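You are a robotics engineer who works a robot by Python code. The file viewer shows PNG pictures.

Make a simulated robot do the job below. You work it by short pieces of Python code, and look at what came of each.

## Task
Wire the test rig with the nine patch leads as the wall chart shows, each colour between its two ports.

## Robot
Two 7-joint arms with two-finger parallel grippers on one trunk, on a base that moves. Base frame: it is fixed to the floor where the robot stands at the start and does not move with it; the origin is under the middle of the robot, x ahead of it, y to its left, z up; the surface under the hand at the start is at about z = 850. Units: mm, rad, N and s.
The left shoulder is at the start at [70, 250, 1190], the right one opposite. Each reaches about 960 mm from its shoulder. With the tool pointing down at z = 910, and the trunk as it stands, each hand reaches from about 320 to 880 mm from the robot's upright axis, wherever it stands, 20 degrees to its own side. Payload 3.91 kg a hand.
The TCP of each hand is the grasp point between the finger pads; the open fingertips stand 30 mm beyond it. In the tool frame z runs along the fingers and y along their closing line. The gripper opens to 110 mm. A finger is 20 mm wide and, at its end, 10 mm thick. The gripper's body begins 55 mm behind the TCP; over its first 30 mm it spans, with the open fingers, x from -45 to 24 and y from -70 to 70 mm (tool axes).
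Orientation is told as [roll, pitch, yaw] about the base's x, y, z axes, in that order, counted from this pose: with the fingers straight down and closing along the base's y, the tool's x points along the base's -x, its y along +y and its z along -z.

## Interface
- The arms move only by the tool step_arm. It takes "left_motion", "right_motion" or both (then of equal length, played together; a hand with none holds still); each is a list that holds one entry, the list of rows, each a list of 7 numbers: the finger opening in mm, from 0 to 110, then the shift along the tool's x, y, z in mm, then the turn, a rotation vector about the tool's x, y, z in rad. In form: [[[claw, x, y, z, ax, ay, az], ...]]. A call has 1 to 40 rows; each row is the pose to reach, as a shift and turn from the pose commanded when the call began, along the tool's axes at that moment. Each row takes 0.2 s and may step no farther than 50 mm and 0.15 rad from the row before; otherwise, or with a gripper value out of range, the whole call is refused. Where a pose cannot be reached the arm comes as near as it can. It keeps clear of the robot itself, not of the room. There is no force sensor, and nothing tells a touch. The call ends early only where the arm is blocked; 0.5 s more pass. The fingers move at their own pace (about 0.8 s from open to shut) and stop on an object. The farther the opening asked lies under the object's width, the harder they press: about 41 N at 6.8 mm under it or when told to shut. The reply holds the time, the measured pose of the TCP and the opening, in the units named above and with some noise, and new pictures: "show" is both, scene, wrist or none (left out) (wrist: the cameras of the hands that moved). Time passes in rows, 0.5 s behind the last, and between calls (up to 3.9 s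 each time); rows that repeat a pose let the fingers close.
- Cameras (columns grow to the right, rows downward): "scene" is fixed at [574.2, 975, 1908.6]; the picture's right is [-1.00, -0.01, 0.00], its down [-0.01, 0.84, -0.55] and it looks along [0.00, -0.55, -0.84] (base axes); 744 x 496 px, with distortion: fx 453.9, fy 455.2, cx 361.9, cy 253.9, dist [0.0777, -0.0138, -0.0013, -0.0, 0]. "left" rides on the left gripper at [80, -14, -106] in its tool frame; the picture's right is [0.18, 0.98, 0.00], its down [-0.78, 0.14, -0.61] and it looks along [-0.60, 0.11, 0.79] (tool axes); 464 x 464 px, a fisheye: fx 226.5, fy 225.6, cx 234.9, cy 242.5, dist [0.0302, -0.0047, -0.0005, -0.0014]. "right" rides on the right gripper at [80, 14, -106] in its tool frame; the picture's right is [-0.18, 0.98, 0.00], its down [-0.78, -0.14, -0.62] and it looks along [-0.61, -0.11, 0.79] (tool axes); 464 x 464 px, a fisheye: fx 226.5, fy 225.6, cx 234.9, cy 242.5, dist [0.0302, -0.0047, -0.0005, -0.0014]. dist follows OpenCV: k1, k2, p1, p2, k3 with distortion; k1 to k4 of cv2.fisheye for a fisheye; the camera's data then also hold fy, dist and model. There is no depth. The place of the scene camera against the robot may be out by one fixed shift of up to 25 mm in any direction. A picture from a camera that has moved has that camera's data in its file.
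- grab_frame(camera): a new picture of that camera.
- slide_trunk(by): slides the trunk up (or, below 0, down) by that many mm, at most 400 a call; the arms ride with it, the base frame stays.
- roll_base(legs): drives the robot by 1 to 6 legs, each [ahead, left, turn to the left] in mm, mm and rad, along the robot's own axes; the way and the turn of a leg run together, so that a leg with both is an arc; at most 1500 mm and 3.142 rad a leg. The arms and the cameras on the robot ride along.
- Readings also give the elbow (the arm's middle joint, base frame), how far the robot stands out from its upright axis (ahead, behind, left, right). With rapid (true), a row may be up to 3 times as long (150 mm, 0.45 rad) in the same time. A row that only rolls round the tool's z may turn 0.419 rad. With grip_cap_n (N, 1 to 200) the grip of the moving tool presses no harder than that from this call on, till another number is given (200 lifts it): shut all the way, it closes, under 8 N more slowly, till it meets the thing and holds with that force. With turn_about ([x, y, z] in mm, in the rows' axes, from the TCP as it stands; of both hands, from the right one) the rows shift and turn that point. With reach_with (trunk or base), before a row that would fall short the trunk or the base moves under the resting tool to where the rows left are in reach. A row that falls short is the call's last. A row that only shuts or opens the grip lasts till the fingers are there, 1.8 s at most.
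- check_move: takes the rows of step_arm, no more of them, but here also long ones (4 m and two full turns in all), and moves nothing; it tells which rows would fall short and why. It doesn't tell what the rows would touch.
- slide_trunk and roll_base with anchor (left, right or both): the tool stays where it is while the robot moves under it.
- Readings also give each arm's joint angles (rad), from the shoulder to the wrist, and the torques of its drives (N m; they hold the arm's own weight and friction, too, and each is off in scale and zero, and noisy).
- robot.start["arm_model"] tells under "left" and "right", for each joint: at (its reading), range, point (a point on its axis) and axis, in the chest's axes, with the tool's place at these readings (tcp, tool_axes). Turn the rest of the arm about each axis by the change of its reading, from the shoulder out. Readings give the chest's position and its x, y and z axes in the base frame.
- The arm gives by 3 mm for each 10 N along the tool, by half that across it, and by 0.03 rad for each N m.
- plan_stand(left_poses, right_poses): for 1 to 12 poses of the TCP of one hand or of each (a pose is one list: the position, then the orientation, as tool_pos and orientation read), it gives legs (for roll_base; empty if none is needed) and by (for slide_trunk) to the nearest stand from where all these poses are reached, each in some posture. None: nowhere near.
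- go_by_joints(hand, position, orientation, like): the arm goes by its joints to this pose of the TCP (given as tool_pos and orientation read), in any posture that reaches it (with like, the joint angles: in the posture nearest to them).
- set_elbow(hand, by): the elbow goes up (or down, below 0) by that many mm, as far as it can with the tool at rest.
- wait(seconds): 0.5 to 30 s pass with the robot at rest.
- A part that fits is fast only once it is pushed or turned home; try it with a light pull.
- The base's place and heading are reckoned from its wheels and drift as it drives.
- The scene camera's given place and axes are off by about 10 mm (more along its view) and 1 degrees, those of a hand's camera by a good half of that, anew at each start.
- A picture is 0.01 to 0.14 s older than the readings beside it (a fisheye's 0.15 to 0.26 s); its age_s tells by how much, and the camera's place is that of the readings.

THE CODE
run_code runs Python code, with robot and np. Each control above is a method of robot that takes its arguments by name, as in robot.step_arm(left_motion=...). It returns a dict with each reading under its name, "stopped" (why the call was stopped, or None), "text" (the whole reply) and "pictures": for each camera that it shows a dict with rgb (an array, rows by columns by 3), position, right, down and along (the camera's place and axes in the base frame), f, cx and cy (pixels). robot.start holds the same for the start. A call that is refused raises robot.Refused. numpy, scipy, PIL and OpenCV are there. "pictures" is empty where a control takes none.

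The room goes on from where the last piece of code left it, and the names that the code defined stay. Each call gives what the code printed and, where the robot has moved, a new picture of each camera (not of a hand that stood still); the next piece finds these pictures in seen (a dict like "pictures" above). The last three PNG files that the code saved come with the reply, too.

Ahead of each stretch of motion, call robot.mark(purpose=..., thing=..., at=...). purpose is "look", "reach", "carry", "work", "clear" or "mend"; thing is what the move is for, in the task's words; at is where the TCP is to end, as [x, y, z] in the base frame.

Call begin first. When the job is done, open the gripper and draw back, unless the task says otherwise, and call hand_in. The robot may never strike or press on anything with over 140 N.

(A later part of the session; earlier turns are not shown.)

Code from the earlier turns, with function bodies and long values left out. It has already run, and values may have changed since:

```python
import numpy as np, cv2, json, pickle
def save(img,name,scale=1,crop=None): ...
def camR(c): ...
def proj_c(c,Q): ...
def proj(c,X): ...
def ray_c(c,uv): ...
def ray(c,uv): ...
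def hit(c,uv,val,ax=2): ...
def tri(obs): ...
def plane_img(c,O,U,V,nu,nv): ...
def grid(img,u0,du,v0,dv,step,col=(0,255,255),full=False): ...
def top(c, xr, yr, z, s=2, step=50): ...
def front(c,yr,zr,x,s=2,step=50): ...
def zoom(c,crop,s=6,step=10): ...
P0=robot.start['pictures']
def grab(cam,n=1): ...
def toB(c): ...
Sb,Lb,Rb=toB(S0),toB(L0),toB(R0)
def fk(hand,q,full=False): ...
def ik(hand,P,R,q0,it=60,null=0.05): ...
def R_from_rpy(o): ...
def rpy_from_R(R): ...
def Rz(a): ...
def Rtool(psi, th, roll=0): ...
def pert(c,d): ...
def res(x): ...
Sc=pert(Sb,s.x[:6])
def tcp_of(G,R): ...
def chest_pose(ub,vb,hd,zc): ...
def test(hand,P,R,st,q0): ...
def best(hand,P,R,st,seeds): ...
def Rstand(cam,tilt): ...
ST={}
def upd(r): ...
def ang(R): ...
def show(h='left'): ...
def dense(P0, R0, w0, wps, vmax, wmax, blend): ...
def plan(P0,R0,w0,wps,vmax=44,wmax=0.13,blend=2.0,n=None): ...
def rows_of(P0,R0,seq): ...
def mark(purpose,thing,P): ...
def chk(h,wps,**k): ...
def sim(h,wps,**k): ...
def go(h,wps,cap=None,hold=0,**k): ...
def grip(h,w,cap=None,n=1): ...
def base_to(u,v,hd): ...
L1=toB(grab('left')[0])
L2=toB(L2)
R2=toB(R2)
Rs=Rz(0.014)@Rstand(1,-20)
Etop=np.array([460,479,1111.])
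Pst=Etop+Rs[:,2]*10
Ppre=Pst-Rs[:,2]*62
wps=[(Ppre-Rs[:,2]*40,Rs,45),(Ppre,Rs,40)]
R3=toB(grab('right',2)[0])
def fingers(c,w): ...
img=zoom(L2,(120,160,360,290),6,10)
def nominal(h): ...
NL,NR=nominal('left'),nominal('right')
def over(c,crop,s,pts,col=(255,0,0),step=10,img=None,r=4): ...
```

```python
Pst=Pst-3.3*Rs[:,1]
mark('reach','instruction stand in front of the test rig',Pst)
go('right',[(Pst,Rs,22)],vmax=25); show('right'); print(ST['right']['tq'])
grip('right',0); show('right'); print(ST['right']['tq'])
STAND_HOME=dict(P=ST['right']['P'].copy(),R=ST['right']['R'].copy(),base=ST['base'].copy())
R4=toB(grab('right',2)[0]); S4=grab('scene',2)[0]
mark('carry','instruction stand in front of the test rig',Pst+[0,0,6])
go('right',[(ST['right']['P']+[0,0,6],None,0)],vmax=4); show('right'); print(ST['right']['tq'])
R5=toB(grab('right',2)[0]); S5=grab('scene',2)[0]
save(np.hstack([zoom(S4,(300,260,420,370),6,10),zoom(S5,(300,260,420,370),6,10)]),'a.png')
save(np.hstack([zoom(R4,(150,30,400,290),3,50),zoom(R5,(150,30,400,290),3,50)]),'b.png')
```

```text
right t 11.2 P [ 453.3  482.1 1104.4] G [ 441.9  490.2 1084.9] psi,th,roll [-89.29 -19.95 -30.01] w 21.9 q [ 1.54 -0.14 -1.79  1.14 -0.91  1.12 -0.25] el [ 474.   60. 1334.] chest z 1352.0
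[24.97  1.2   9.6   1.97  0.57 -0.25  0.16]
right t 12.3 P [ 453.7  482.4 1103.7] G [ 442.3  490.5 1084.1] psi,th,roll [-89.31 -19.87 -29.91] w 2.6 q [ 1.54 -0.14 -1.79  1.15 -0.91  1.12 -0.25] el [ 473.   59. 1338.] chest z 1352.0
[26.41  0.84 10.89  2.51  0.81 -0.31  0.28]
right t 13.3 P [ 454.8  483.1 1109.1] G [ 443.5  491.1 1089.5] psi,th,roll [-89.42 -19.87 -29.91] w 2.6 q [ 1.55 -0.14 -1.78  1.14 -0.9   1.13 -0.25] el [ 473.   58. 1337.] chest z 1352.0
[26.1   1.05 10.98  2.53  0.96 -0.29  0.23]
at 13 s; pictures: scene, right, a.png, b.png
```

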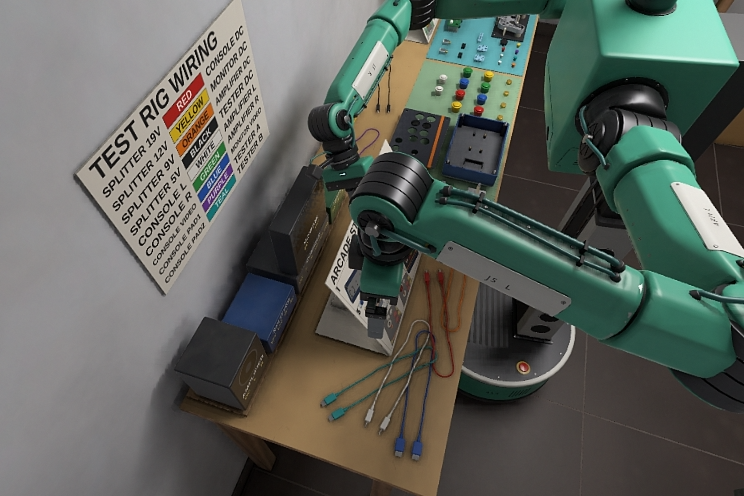

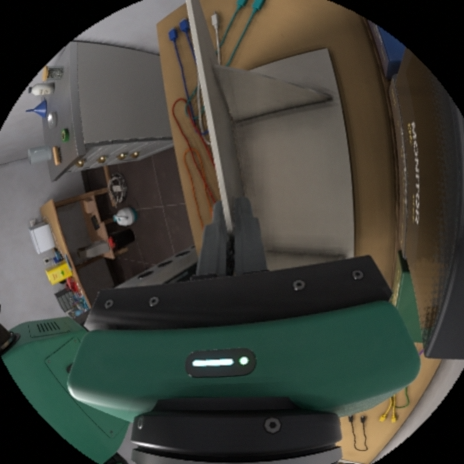

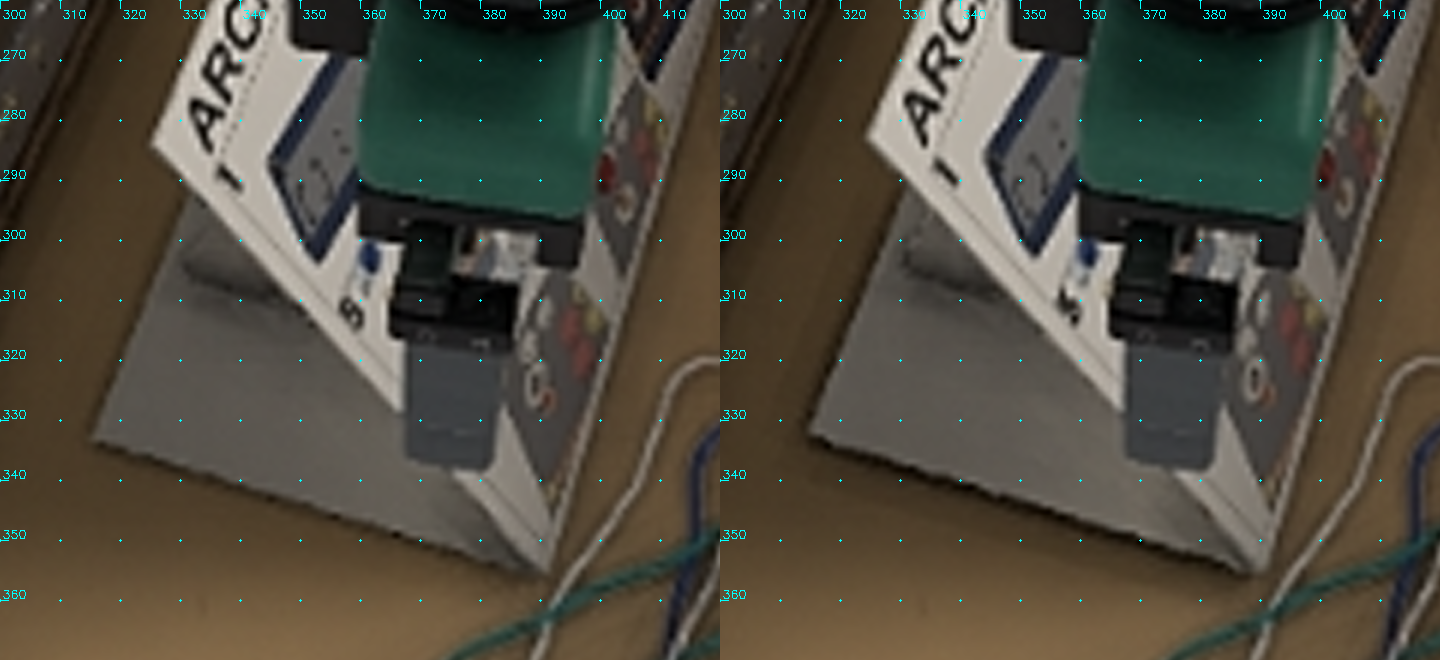

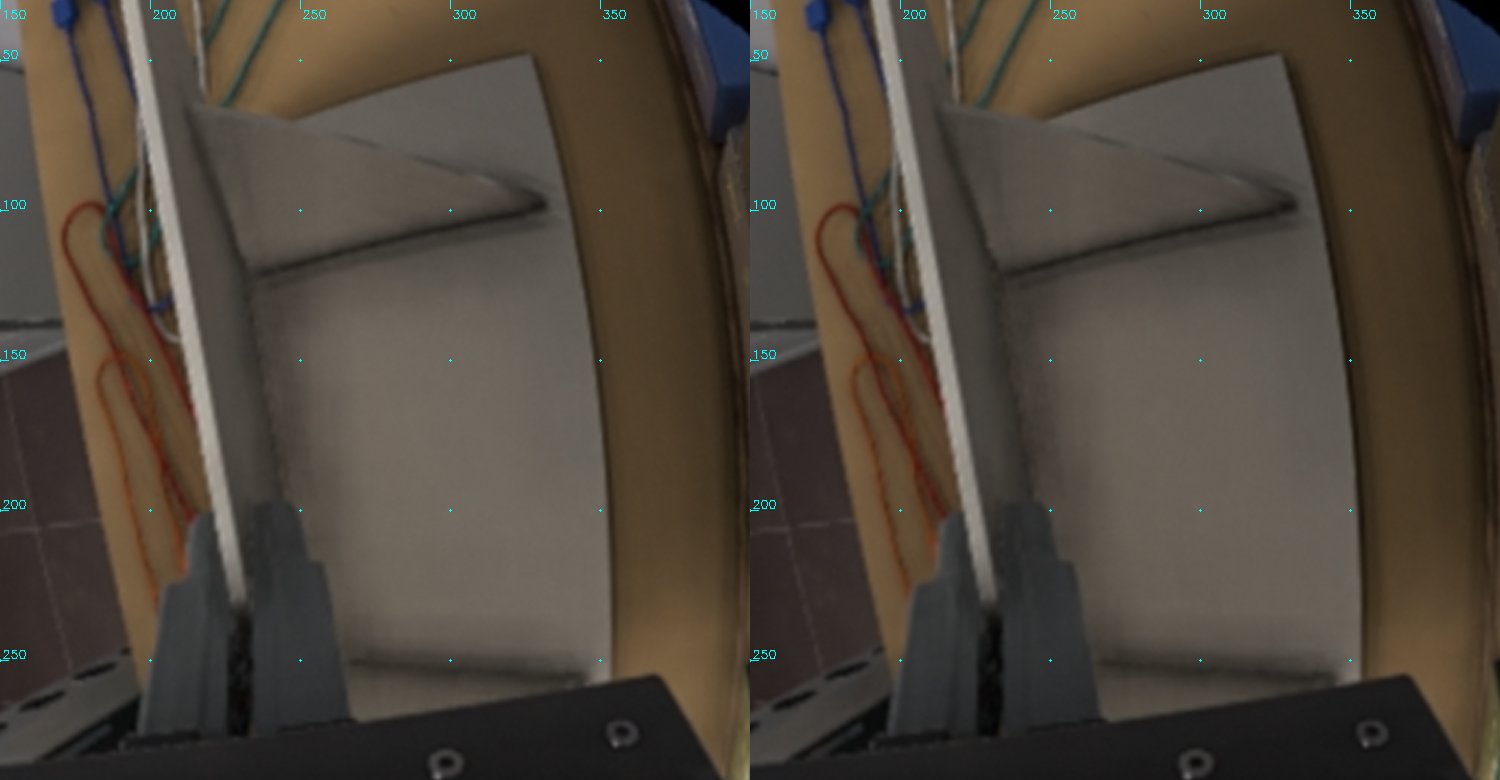

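```python
H=STAND_HOME
cs=np.array([[u,v,z] for v in np.linspace(266,692,9) for u,z in [(308,850),(400,850),(503,850),(346,915),(384,980),(422,1045),(461,1111)]],float)
SC=(cs-H['P'])@H['R']
def seg_d(X,a,b):
    t=np.clip((X-a)@(b-a)/((b-a)@(b-a)),0,1); return np.linalg.norm(X-a-t[:,None]*(b-a),axis=1).min()
def yawR(d): return Rz(np.radians(d))@H['R']
wps=[([450,470,1230],yawR(0),0,30),([480,200,1370],yawR(-15),0),([500,-130,1400],yawR(-50),0),([390,-430,1400],yawR(-85),0),([220,-580,1400],yawR(-105),0)]
seq=chk('right',wps); q=ST['right']['q'].copy()
for P,R,w in seq[::2]+[seq[-1]]:
    X=SC@R.T+P; Xc=(X-ST['chest'])@ST['cax']
    q,ep,er,m=ik('right',ST['cax'].T@(P-ST['chest']),ST['cax'].T@R,q,15,0.05); pts=fk('right',q,True)[2]
    dch=np.linalg.norm(np.maximum(np.abs(Xc)-[145,180,200],0),axis=1).min()
    mon=np.linalg.norm(np.maximum(np.abs(X-[605,500,975])-[25,100,125],0),axis=1).min()
    print(P.round(0),'umax %.0f zmin %.0f chest %.0f mon %.0f upper %.0f fore %.0f'%(X[:,0].max(),X[:,2].min(),dch,mon,seg_d(Xc,pts[1],pts[3]),seg_d(Xc,pts[3],pts[5])),q.round(1),'%.2f'%m.min())
```

```text
33 rows; every row is in reach
[ 454.  482. 1117.] umax 504 zmin 863 chest 305 mon 76 upper 290 fore 169 [ 1.5 -0.1 -1.7  1.1 -1.   1.2 -0.2] 0.26
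[ 452.  477. 1169.] umax 502 zmin 915 chest 279 mon 78 upper 273 fore 167 [ 1.6 -0.1 -1.6  1.2 -1.   1.2 -0.2] 0.29
[ 451.  462. 1226.] umax 503 zmin 972 chest 244 mon 78 upper 259 fore 157 [ 1.6 -0.1 -1.6  1.2 -1.   1.3 -0.1] 0.33
[ 458.  395. 1269.] umax 523 zmin 1015 chest 212 mon 57 upper 254 fore 156 [ 1.7  0.1 -1.5  1.4 -0.9  1.3  0. ] 0.52
[ 467.  317. 1309.] umax 547 zmin 1056 chest 175 mon 33 upper 236 fore 152 [ 1.7  0.3 -1.5  1.6 -0.9  1.3  0.1] 0.71
[ 476.  239. 1350.] umax 570 zmin 1096 chest 142 mon 10 upper 211 fore 144 [ 1.8  0.5 -1.5  1.7 -0.9  1.4  0.1] 0.65
[ 483.  157. 1374.] umax 599 zmin 1120 chest 115 mon 65 upper 188 fore 137 [ 1.8  0.7 -1.5  1.8 -0.8  1.4  0.2] 0.61
[ 488.   70. 1382.] umax 632 zmin 1128 chest 112 mon 130 upper 169 fore 133 [ 1.9  0.9 -1.4  1.9 -0.8  1.4  0.2] 0.58
[ 493.  -18. 1390.] umax 661 zmin 1136 chest 132 mon 182 upper 154 fore 122 [ 1.9  1.2 -1.4  1.9 -0.8  1.5  0.2] 0.51
[ 497. -105. 1398.] umax 685 zmin 1144 chest 163 mon 261 upper 142 fore 106 [ 1.9  1.3 -1.4  1.9 -0.8  1.6  0.2] 0.42
[ 478. -189. 1400.] umax 681 zmin 1146 chest 190 mon 356 upper 128 fore 92 [ 1.9  1.5 -1.4  1.9 -0.9  1.7  0.3] 0.34
[ 448. -272. 1400.] umax 660 zmin 1146 chest 223 mon 457 upper 118 fore 77 [ 1.9  1.7 -1.3  1.9 -0.9  1.7  0.2] 0.26
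[ 418. -354. 1400.] umax 633 zmin 1146 chest 265 mon 564 upper 122 fore 62 [ 1.7  1.8 -1.1  1.8 -0.9  1.8  0.2] 0.21
[ 381. -432. 1400.] umax 594 zmin 1146 chest 305 mon 672 upper 138 fore 56 [ 1.6  2.  -1.   1.7 -0.9  1.8  0.1] 0.22
[ 319. -493. 1400.] umax 537 zmin 1146 chest 328 mon 762 upper 160 fore 66 [ 1.4  2.2 -1.   1.6 -0.9  1.7 -0. ] 0.26
[ 253. -551. 1400.] umax 487 zmin 1146 chest 353 mon 852 upper 175 fore 78 [ 1.3  2.3 -1.   1.5 -0.8  1.7 -0.2] 0.24
[ 220. -580. 1400.] umax 460 zmin 1146 chest 367 mon 895 upper 183 fore 88 [ 1.3  2.4 -1.1  1.4 -0.8  1.7 -0.2] 0.19
[ 220. -580. 1400.] umax 460 zmin 1146 chest 367 mon 895 upper 188 fore 94 [ 1.2  2.4 -1.1  1.4 -0.7  1.7 -0.3] 0.17
at 13 s; pictures: scene
```

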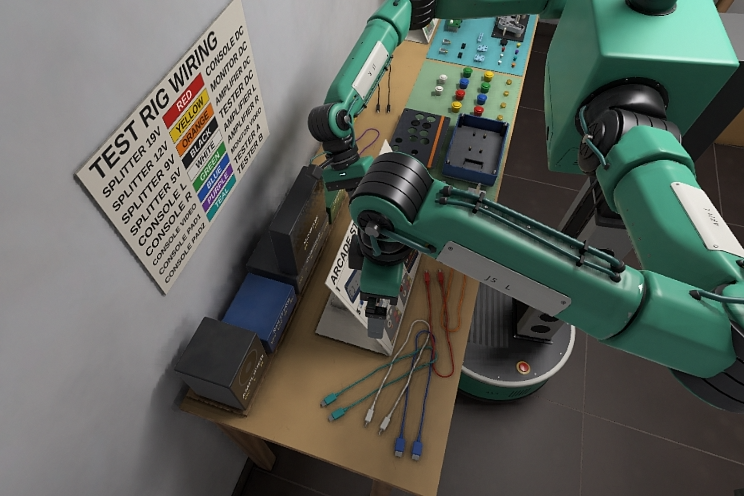

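```python
def stand_check(wps,step=2):
    seq=chk('right',wps); q=ST['right']['q'].copy()
    for P,R,w in seq[::step]+[seq[-1]]:
        X=SC@R.T+P; Xc=(X-ST['chest'])@ST['cax']
        q,ep,er,m=ik('right',ST['cax'].T@(P-ST['chest']),ST['cax'].T@R,q,15,0.05); pts=fk('right',q,True)[2]
        dch=np.linalg.norm(np.maximum(np.abs(Xc)-[145,180,200],0),axis=1).min()
        mon=np.linalg.norm(np.maximum(np.abs(X-[605,500,975])-[25,100,125],0),axis=1).min()
        print(P.round(0),'umax %.0f zmin %.0f chest %.0f mon %.0f upper %.0f fore %.0f'%(X[:,0].max(),X[:,2].min(),dch,mon,seg_d(Xc,pts[1],pts[3]),seg_d(Xc,pts[3],pts[5])),q.round(1),'%.2f'%m.min())
wps_st=[([448,465,1290],yawR(0),0,35),([465,230,1410],yawR(-15),0),([480,-130,1400],yawR(-75),0),([370,-420,1380],yawR(-115),0),([200,-570,1370],yawR(-135),0)]
stand_check(wps_st)
```

```text
34 rows; every row is in reach
[ 454.  482. 1118.] umax 504 zmin 864 chest 304 mon 76 upper 289 fore 169 [ 1.5 -0.1 -1.7  1.1 -1.   1.2 -0.2] 0.26
[ 452.  476. 1178.] umax 502 zmin 924 chest 273 mon 78 upper 271 fore 166 [ 1.6 -0.1 -1.6  1.2 -1.   1.2 -0.2] 0.29
[ 450.  469. 1246.] umax 499 zmin 993 chest 236 mon 81 upper 253 fore 153 [ 1.7 -0.1 -1.6  1.2 -0.9  1.3 -0.1] 0.31
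[ 450.  436. 1304.] umax 506 zmin 1050 chest 196 mon 75 upper 243 fore 146 [ 1.7 -0.  -1.5  1.3 -0.9  1.3 -0. ] 0.40
[ 456.  359. 1344.] umax 529 zmin 1090 chest 159 mon 51 upper 235 fore 147 [ 1.8  0.2 -1.5  1.5 -0.9  1.3  0.1] 0.61
[ 461.  282. 1383.] umax 552 zmin 1130 chest 128 mon 41 upper 214 fore 143 [ 1.9  0.4 -1.5  1.6 -0.8  1.4  0.2] 0.65
[ 466.  201. 1408.] umax 584 zmin 1155 chest 99 mon 58 upper 192 fore 145 [ 1.9  0.6 -1.4  1.8 -0.8  1.4  0.3] 0.64
[ 470.  115. 1407.] umax 628 zmin 1153 chest 66 mon 104 upper 171 fore 160 [ 1.9  0.9 -1.5  1.9 -0.8  1.3  0.4] 0.58
[ 473.   28. 1404.] umax 663 zmin 1151 chest 54 mon 142 upper 150 fore 164 [ 2.   1.1 -1.4  2.  -0.9  1.4  0.5] 0.48
[ 477.  -59. 1402.] umax 686 zmin 1148 chest 65 mon 240 upper 138 fore 162 [ 2.   1.3 -1.4  2.1 -1.   1.4  0.6] 0.44
[ 472. -145. 1399.] umax 688 zmin 1145 chest 88 mon 358 upper 134 fore 160 [ 2.   1.5 -1.4  2.1 -1.   1.5  0.7] 0.43
[ 443. -226. 1393.] umax 654 zmin 1140 chest 112 mon 476 upper 124 fore 155 [ 1.9  1.7 -1.3  2.1 -1.1  1.6  0.7] 0.42
[ 413. -307. 1388.] umax 643 zmin 1134 chest 148 mon 581 upper 130 fore 149 [ 1.8  1.9 -1.2  2.1 -1.1  1.6  0.7] 0.42
[ 382. -388. 1382.] umax 629 zmin 1128 chest 195 mon 663 upper 153 fore 147 [ 1.7  2.1 -1.1  2.  -1.1  1.6  0.6] 0.44
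[ 330. -455. 1378.] umax 584 zmin 1124 chest 235 mon 722 upper 167 fore 143 [ 1.6  2.2 -1.1  1.9 -1.1  1.5  0.5] 0.32
[ 265. -513. 1374.] umax 520 zmin 1120 chest 273 mon 776 upper 174 fore 130 [ 1.6  2.4 -1.1  1.8 -1.1  1.6  0.4] 0.18
[ 209. -562. 1371.] umax 461 zmin 1117 chest 310 mon 826 upper 181 fore 117 [ 1.6  2.5 -1.1  1.7 -1.1  1.6  0.4] 0.10
[ 200. -570. 1370.] umax 451 zmin 1116 chest 316 mon 834 upper 182 fore 115 [ 1.6  2.5 -1.1  1.7 -1.1  1.6  0.4] 0.09
at 13 s; pictures: scene
```

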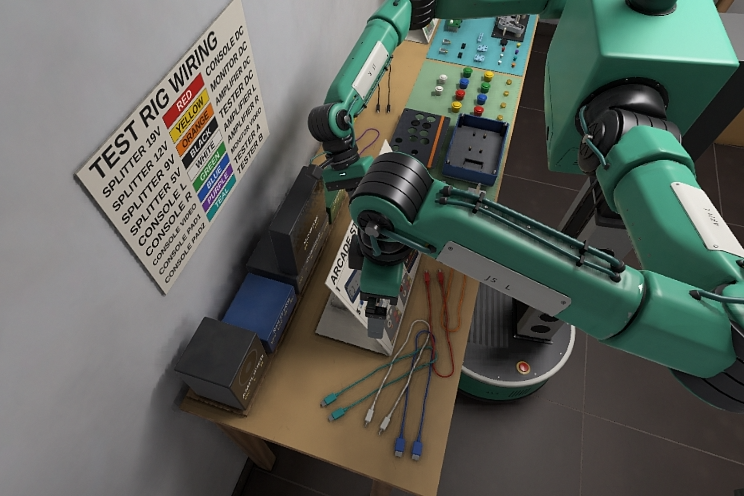

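```python
wps_st=[([446,468,1300],yawR(0),0,35),([462,240,1420],yawR(-14),0),([478,-130,1420],yawR(-72),0),([375,-410,1405],yawR(-110),0),([250,-545,1395],yawR(-125),0)]
mark('carry','instruction stand in front of the test rig',wps_st[-1][0])
r=go('right',wps_st,vmax=40); show('right'); show('left'); print(r['text'])
RH0=grab('right',3)[0]
L3=toB(grab('left',3)[0])
save(zoom(L3,(0,20,300,300),5,10),'a.png')
```

```text
right t 21.0 P [ 249.4 -548.8 1393.1] G [ 262.5 -544.1 1373.5] psi,th,roll [145.93 -19.78 -29.82] w 2.6 q [ 1.72  2.3  -1.04  1.67 -1.16  1.77  0.38] el [-103. -427. 1324.] chest z 1353.0
left t 21.0 P [ 325.6  784.2 1333.4] G [ 325.6  784.2 1309.4] psi,th,roll [ 8.88 -0.11  0.  ] w 110.1 q [ 0.17  1.82  0.07  1.81  1.87 -1.74  0.25] el [ -41.  799. 1457.] chest z 1353.0
clock: 21.0
left_tool_pos: [536.9, 657.8, 1333.4]
left_orientation: [0.0, 0.002, -0.136]
left_gripper_width: 110.1
left_joint angles: [0.169, 1.817, 0.068, 1.81, 1.869, -1.742, 0.253]
left_joint torques: [8.01, 21.79, 9.59, -2.34, -0.06, 0.0, 0.21]
left_elbow: [190.2, 777.6, 1456.8]
right_tool_pos: [81.5, -597.3, 1393.1]
right_orientation: [-0.547, 0.298, 2.079]
right_gripper_width: 2.6
right_joint angles: [1.724, 2.295, -1.04, 1.672, -1.161, 1.768, 0.375]
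right_joint torques: [-7.74, -1.67, 9.68, 3.13, 0.65, -0.89, 0.25]
right_elbow: [-221.1, -379.7, 1324.3]
right joints allow a turn about the tool's z of: [2.967, -3.316]
trunk travel left (down, up): [-785.0, 155.0]
robot x, y, heading: [34.1, 152.7, -0.135]
stands out: [478.0, 290.0, 710.0, 850.0]
chest position: [35.4, 153.4, 1353.4]
chest axes: [[0.9911, -0.1332, -0.0008], [0.1332, 0.9911, 0.0003], [0.0007, -0.0005, 1.0]]
at 21 s; pictures: scene, right, a.png
```

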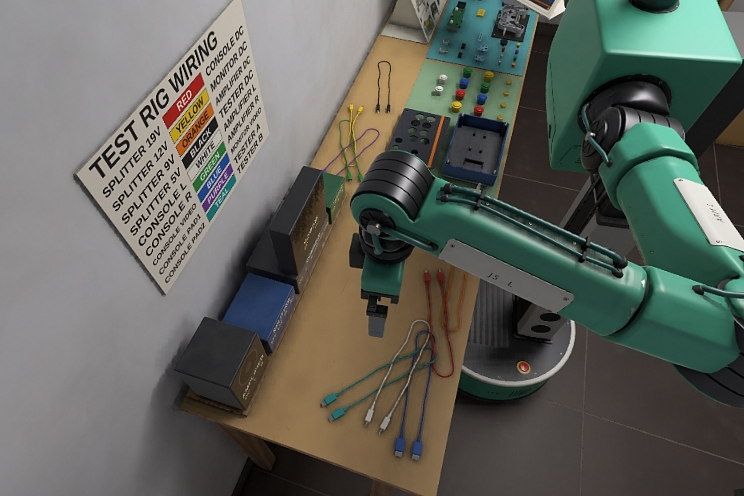

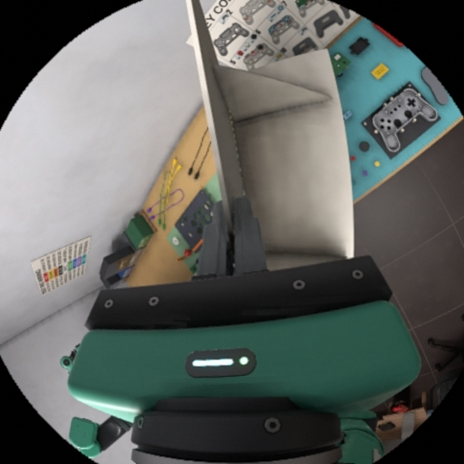

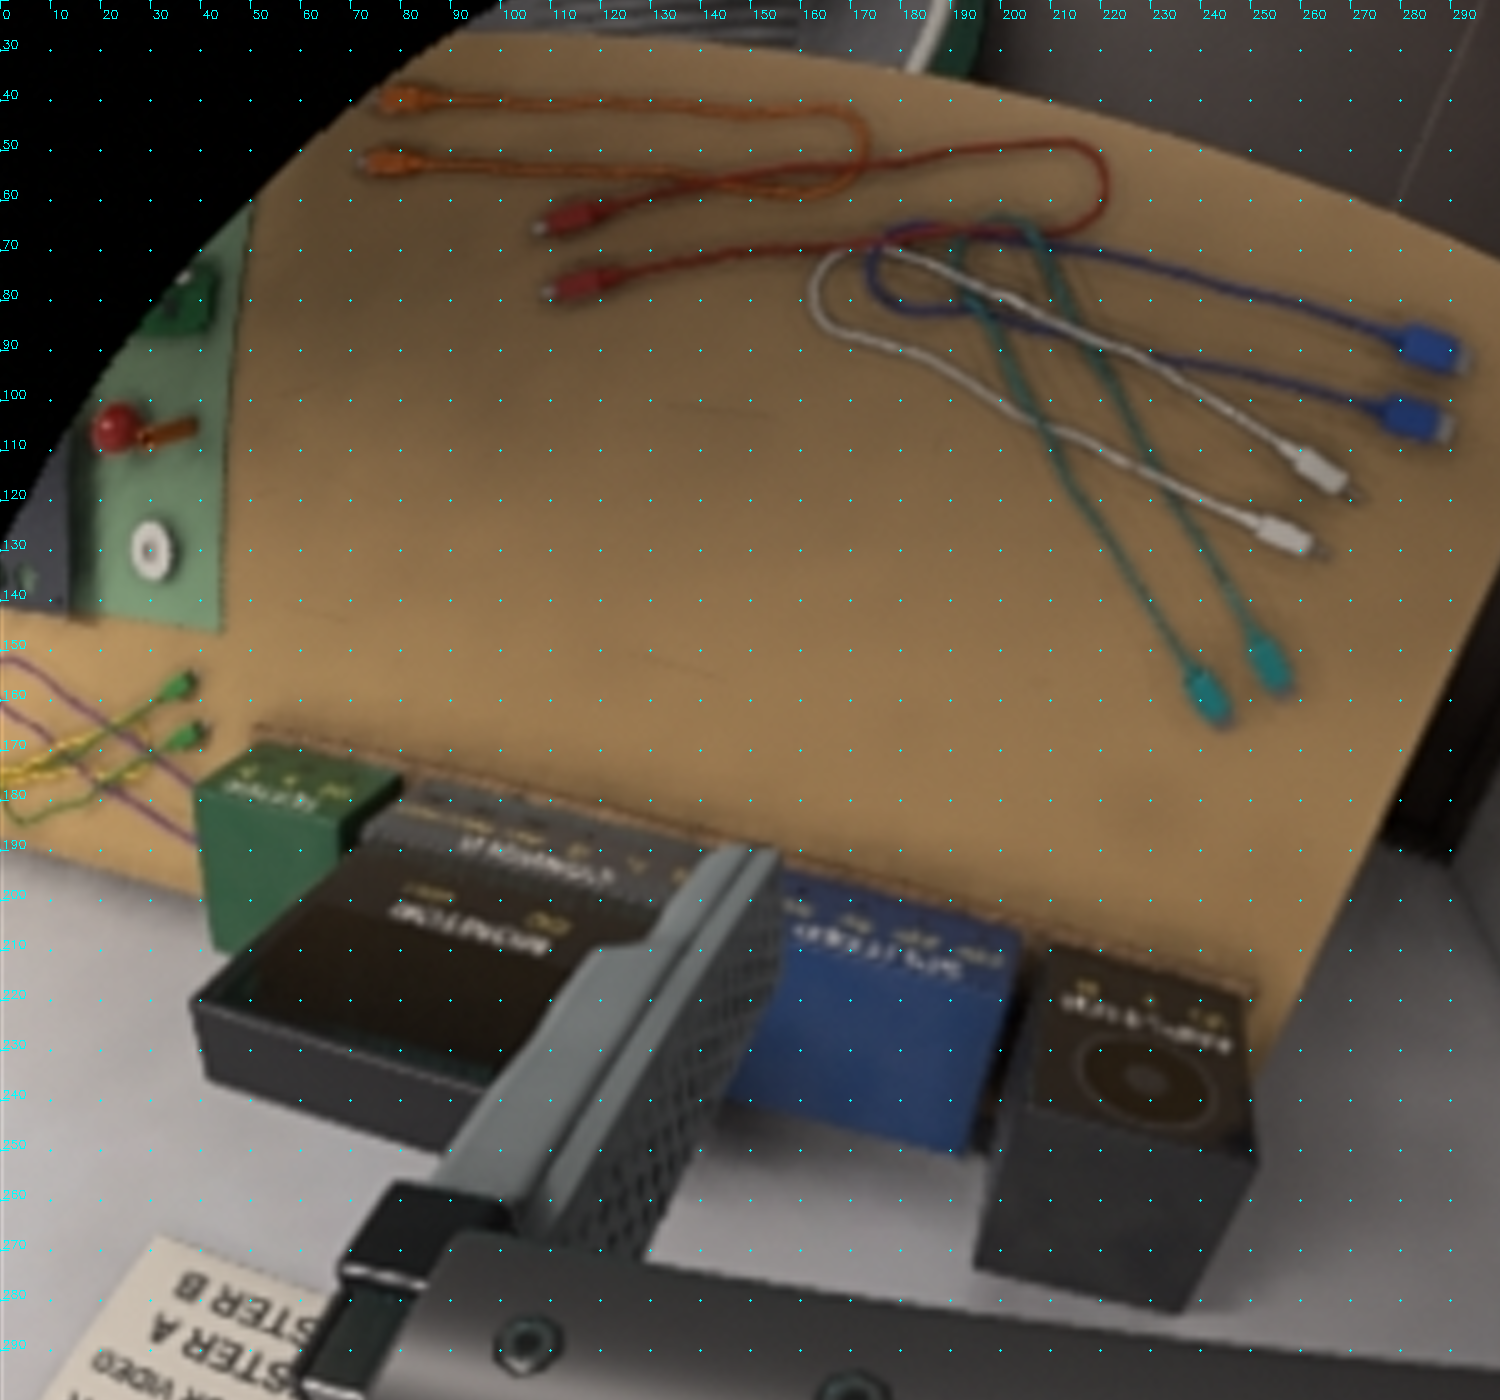

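```python
VIEWS={}
def snap(name,n=4,h='left'):
    c=toB(grab(h,n)[0]); c['tool']=(ST[h]['P'].copy(),ST[h]['R'].copy()); c['w']=ST[h]['w']; c['q']=ST[h]['q'].copy(); c['t']=ST['t']; c['base']=ST['base'].copy()
    VIEWS[name]=c; return c
snap('L3')
print(hit(L3,[(114,63.5),(115,76.7),(80,39.7),(78.5,52.5)],856).round(0))
Gred=np.array([279,455,856.])
wps=[([385,600,975],Rtool(-5,44),80)]
sim('left',wps); chk('left',wps)
mark('reach','red lead',tcp_of(Gred,Rtool(-75,35)))
r=go('left',wps); show()
c=snap('v1',6)
save(zoom(c,(0,0,464,464),3,50),'a.png')
save(front(c,(230,940),(840,1000),580,2.6,50),'b.png')
```

```text
[[244. 439. 856.]
 [278. 450. 856.]
 [182. 313. 856.]
 [219. 318. 856.]]
sim rows 12 q end [ 0.18  1.4  -0.87  2.18  0.25 -0.59  1.1 ] min margin 0.27 err 0.0
12 rows; every row is in reach
left t 24.6 P [384.  600.1 976.8] G [400.6 598.6 959.6] psi,th,roll [-4.89 44.18 -0.08] w 79.6 q [ 0.21  1.42 -0.9   2.2   0.24 -0.6   1.12] el [ -15.  808. 1280.] chest z 1351.0
at 25 s; pictures: scene, left, a.png, b.png
```

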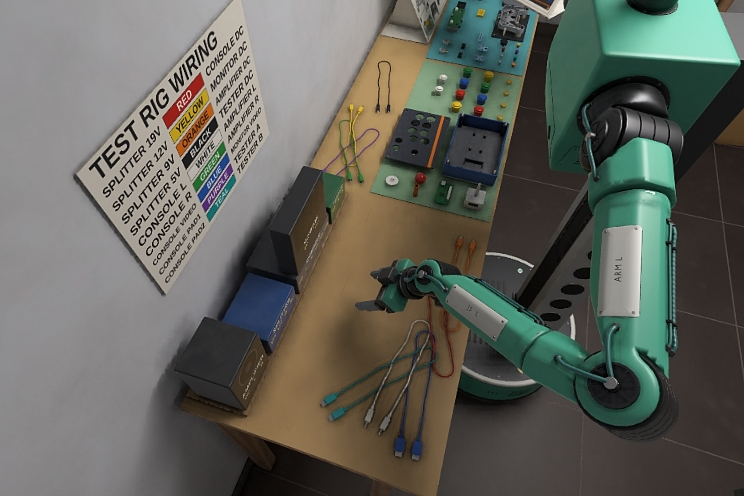

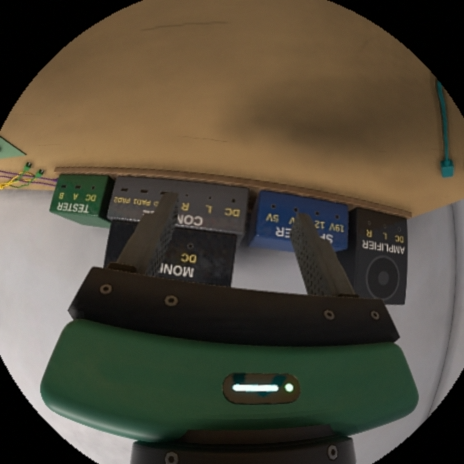

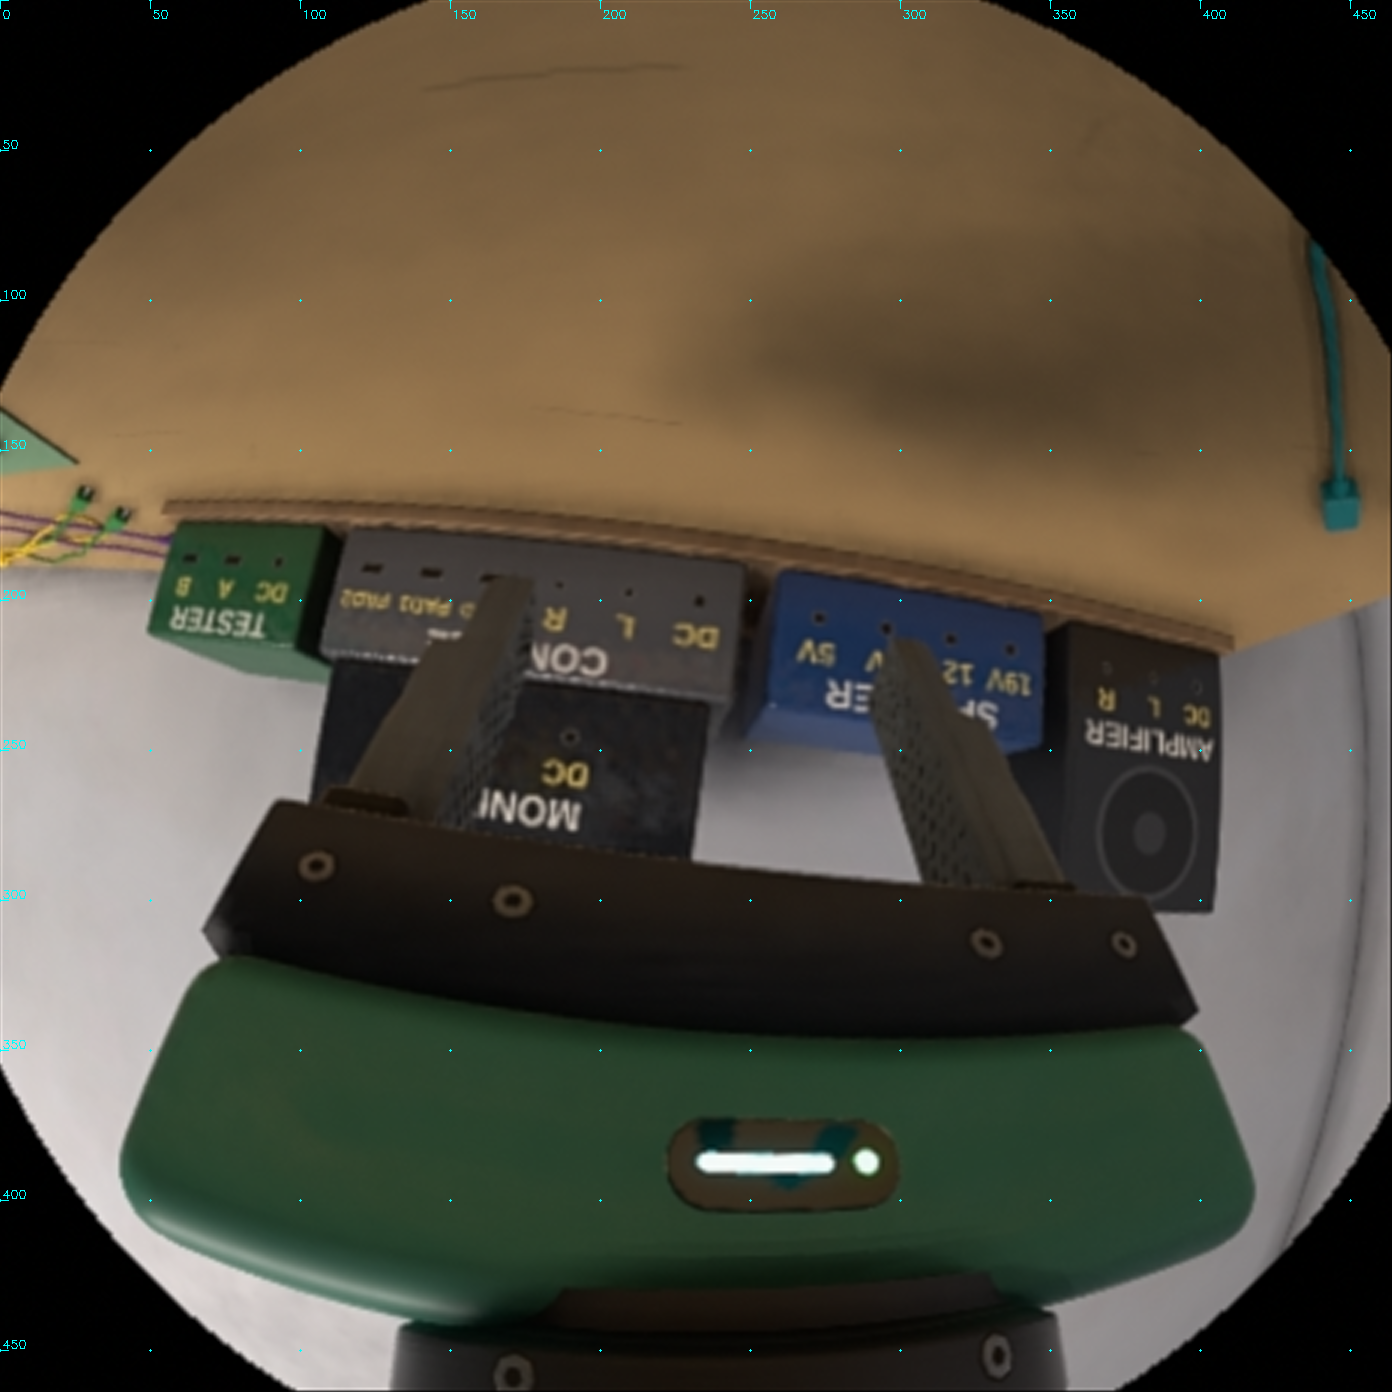

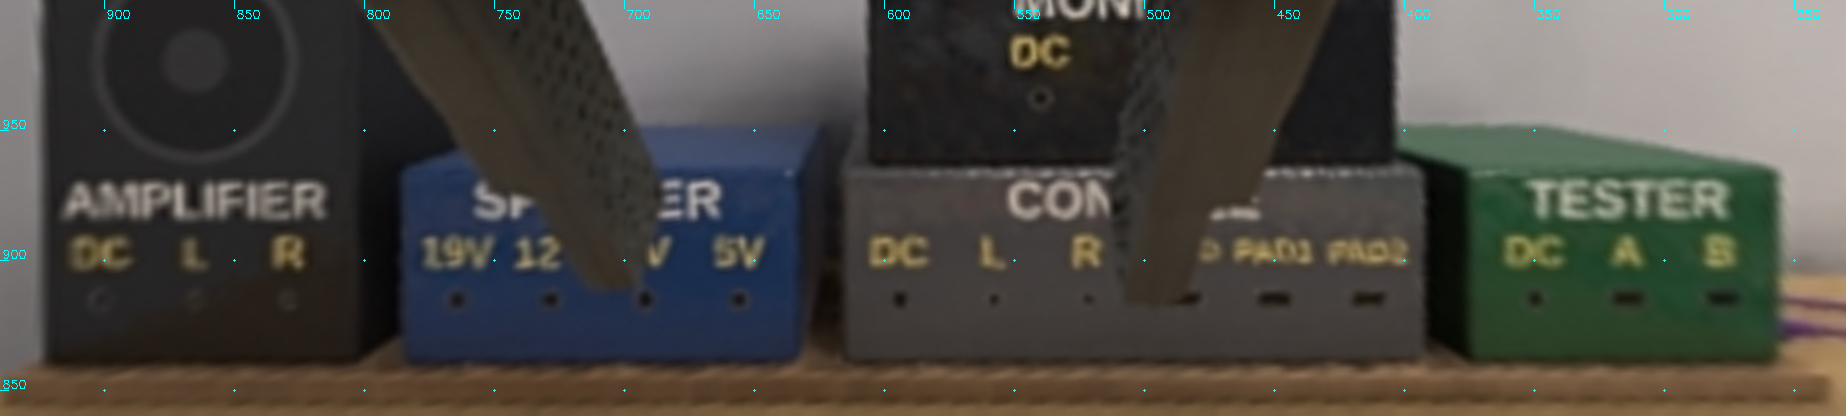

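```python
def gam(c,g=0.7,k=1.0):
    c=dict(c); c['rgb']=np.clip(255*k*(c['rgb']/255.)**g,0,255).astype(np.uint8); return c
v1=VIEWS['v1']
a=np.hstack([zoom(gam(Lb),(135,180,175,230),14,5),zoom(gam(Lb),(295,205,335,255),14,5)])
b=np.hstack([zoom(gam(v1),(155,182,195,232),14,5),zoom(gam(v1),(280,200,320,250),14,5)])
save(np.vstack([a,b]),'a.png')
# gripper box in the scene picture
S6=toB(S4); 
for k in('position','right','down','along'): S6[k]=Sc[k]
P,R=L3['tool']
pts=[[x,y,z] for x in(-45,24) for y in(-70,70) for z in(-55,-85)]+[[x,y,30] for x in(-10,10) for y in(55,65)]
S7=toB(grab('scene',3)[0])
for k in('position','right','down','along'): S7[k]=Sc[k]
save(over(gam(S6),(330,200,430,350),7,proj(S6,np.array(pts)@R.T+P)),'b.png')
P,R=v1['tool']
pts=[[x,y,z] for x in(-45,24) for y in(-70,70) for z in(-55,-85)]+[[x,y,30] for x in(-10,10) for y in(40,50,-40,-50)]
save(over(gam(S7),(345,245,465,330),9,proj(S7,np.array(pts)@R.T+P)),'c.png')
```

```text
Traceback (most recent call last):
  File "code24", line 11, in <module>
    P,R=L3['tool']
        ~~^^^^^^^^
KeyError: 'tool'
at 25 s; pictures: a.png
```

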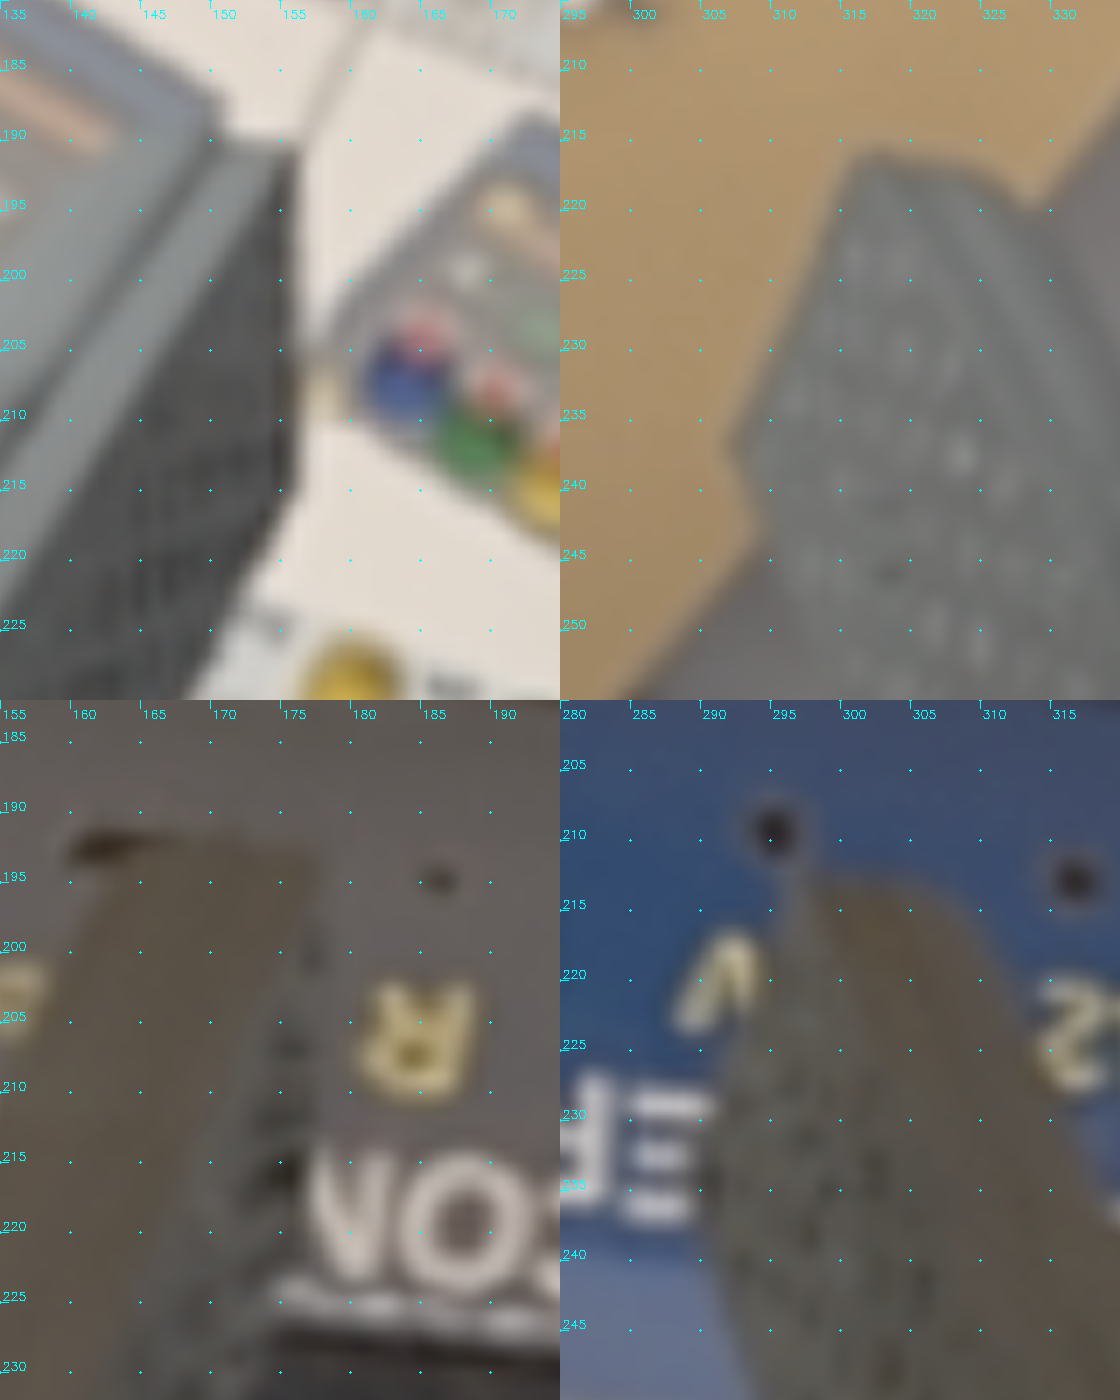

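```python
S6=toB(S4)
for k in('position','right','down','along'): S6[k]=Sc[k]
P,R=VIEWS['L3']['tool']
pts=[[x,y,z] for x in(-45,24) for y in(-70,70) for z in(-55,-85)]+[[x,y,30] for x in(-10,10) for y in(55,65)]
def scene(n=3):
    c=toB(grab('scene',n)[0])
    for k in('position','right','down','along'): c[k]=Sc[k]
    return c
S7=scene()
save(over(gam(S6),(330,200,430,350),7,proj(S6,np.array(pts)@R.T+P)),'b.png')
P,R=v1['tool']
pts=[[x,y,z] for x in(-45,24) for y in(-70,70) for z in(-55,-85)]+[[x,y,30] for x in(-10,10) for y in(40,50,-40,-50)]
save(over(gam(S7),(345,245,465,330),9,proj(S7,np.array(pts)@R.T+P)),'c.png')
save(np.hstack([zoom(gam(S7),(415,225,485,345),9,10),zoom(gam(toB(S4)),(415,225,485,345),9,10)]),'a.png')
```

```text
at 25 s; pictures: b.png, c.png, a.png
```

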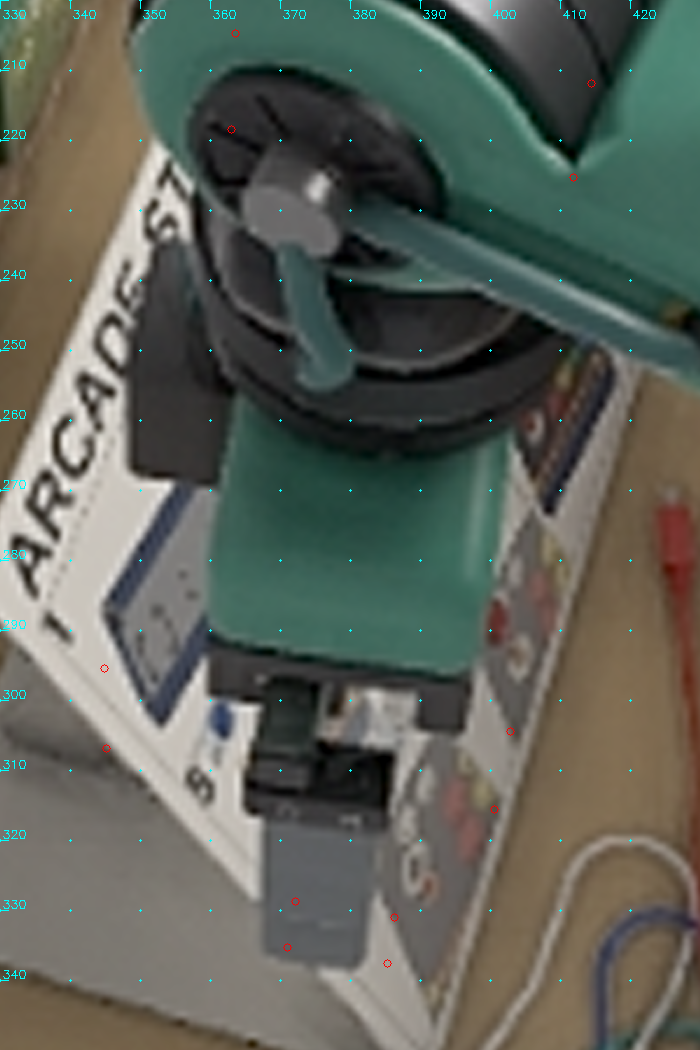

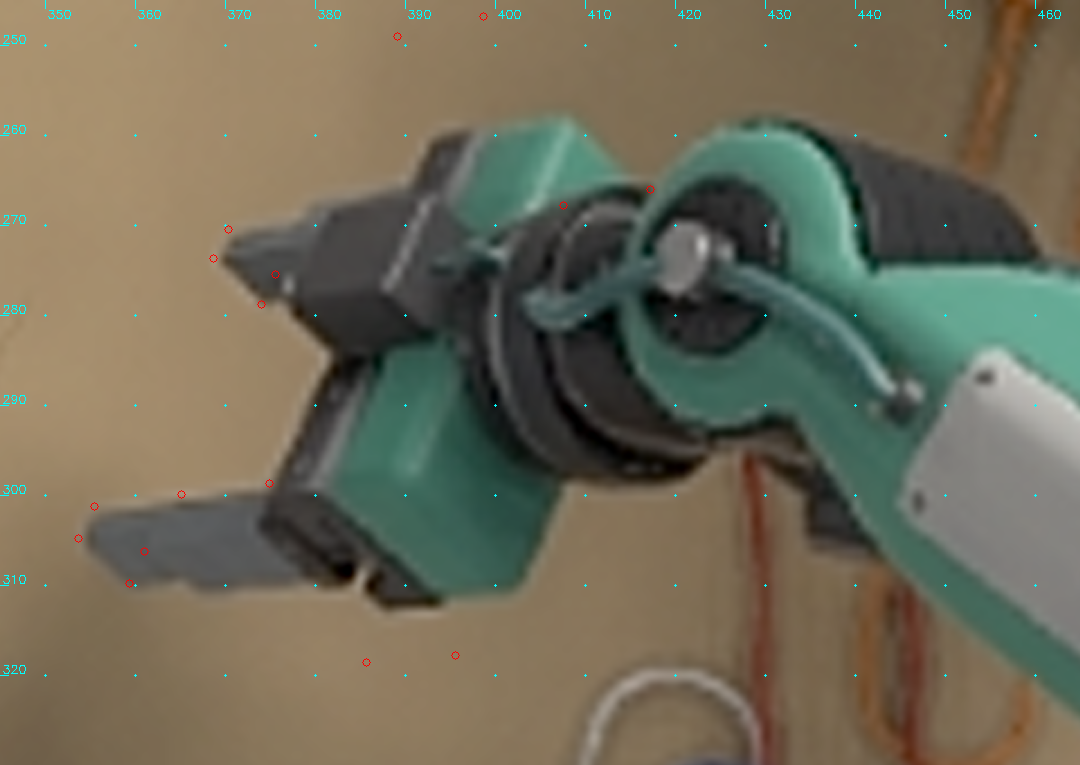

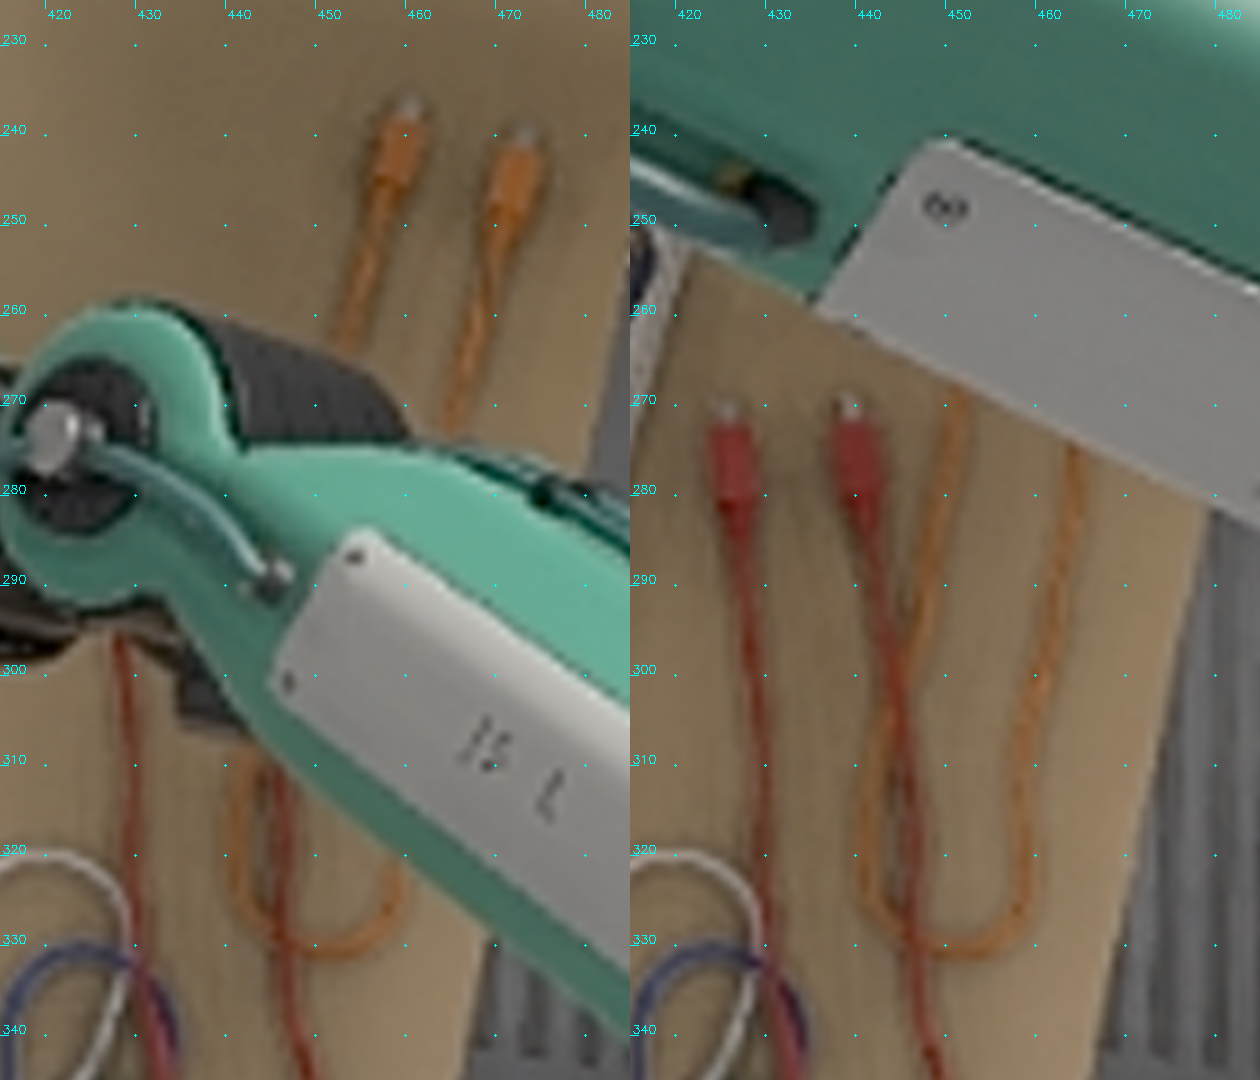

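```python
TH=30
Gred=np.array([278,452,856.]); Rg=Rtool(-76,TH)
wps=[(tcp_of(Gred+[0,0,42],Rg),Rg,28)]
sim('left',wps); 
mark('reach','red lead',tcp_of(Gred,Rg))
r=go('left',wps); show()
c=snap('red1_pre',6)
save(zoom(gam(c),(0,0,464,464),3,50),'a.png')
save(zoom(gam(c),(150,90,300,250),8,10),'b.png')
```

```text
sim rows 12 q end [ 0.47  1.29 -1.25  2.2   1.22 -0.72 -0.69] min margin 0.31 err 0.0
left t 28.0 P [275.9 461.7 917.9] G [278.7 450.1 897.1] psi,th,roll [-76.06  29.85  -0.25] w 28.4 q [ 0.5   1.29 -1.27  2.21  1.22 -0.72 -0.67] el [  22.  800. 1237.] chest z 1351.0
at 28 s; pictures: scene, left, a.png, b.png
```

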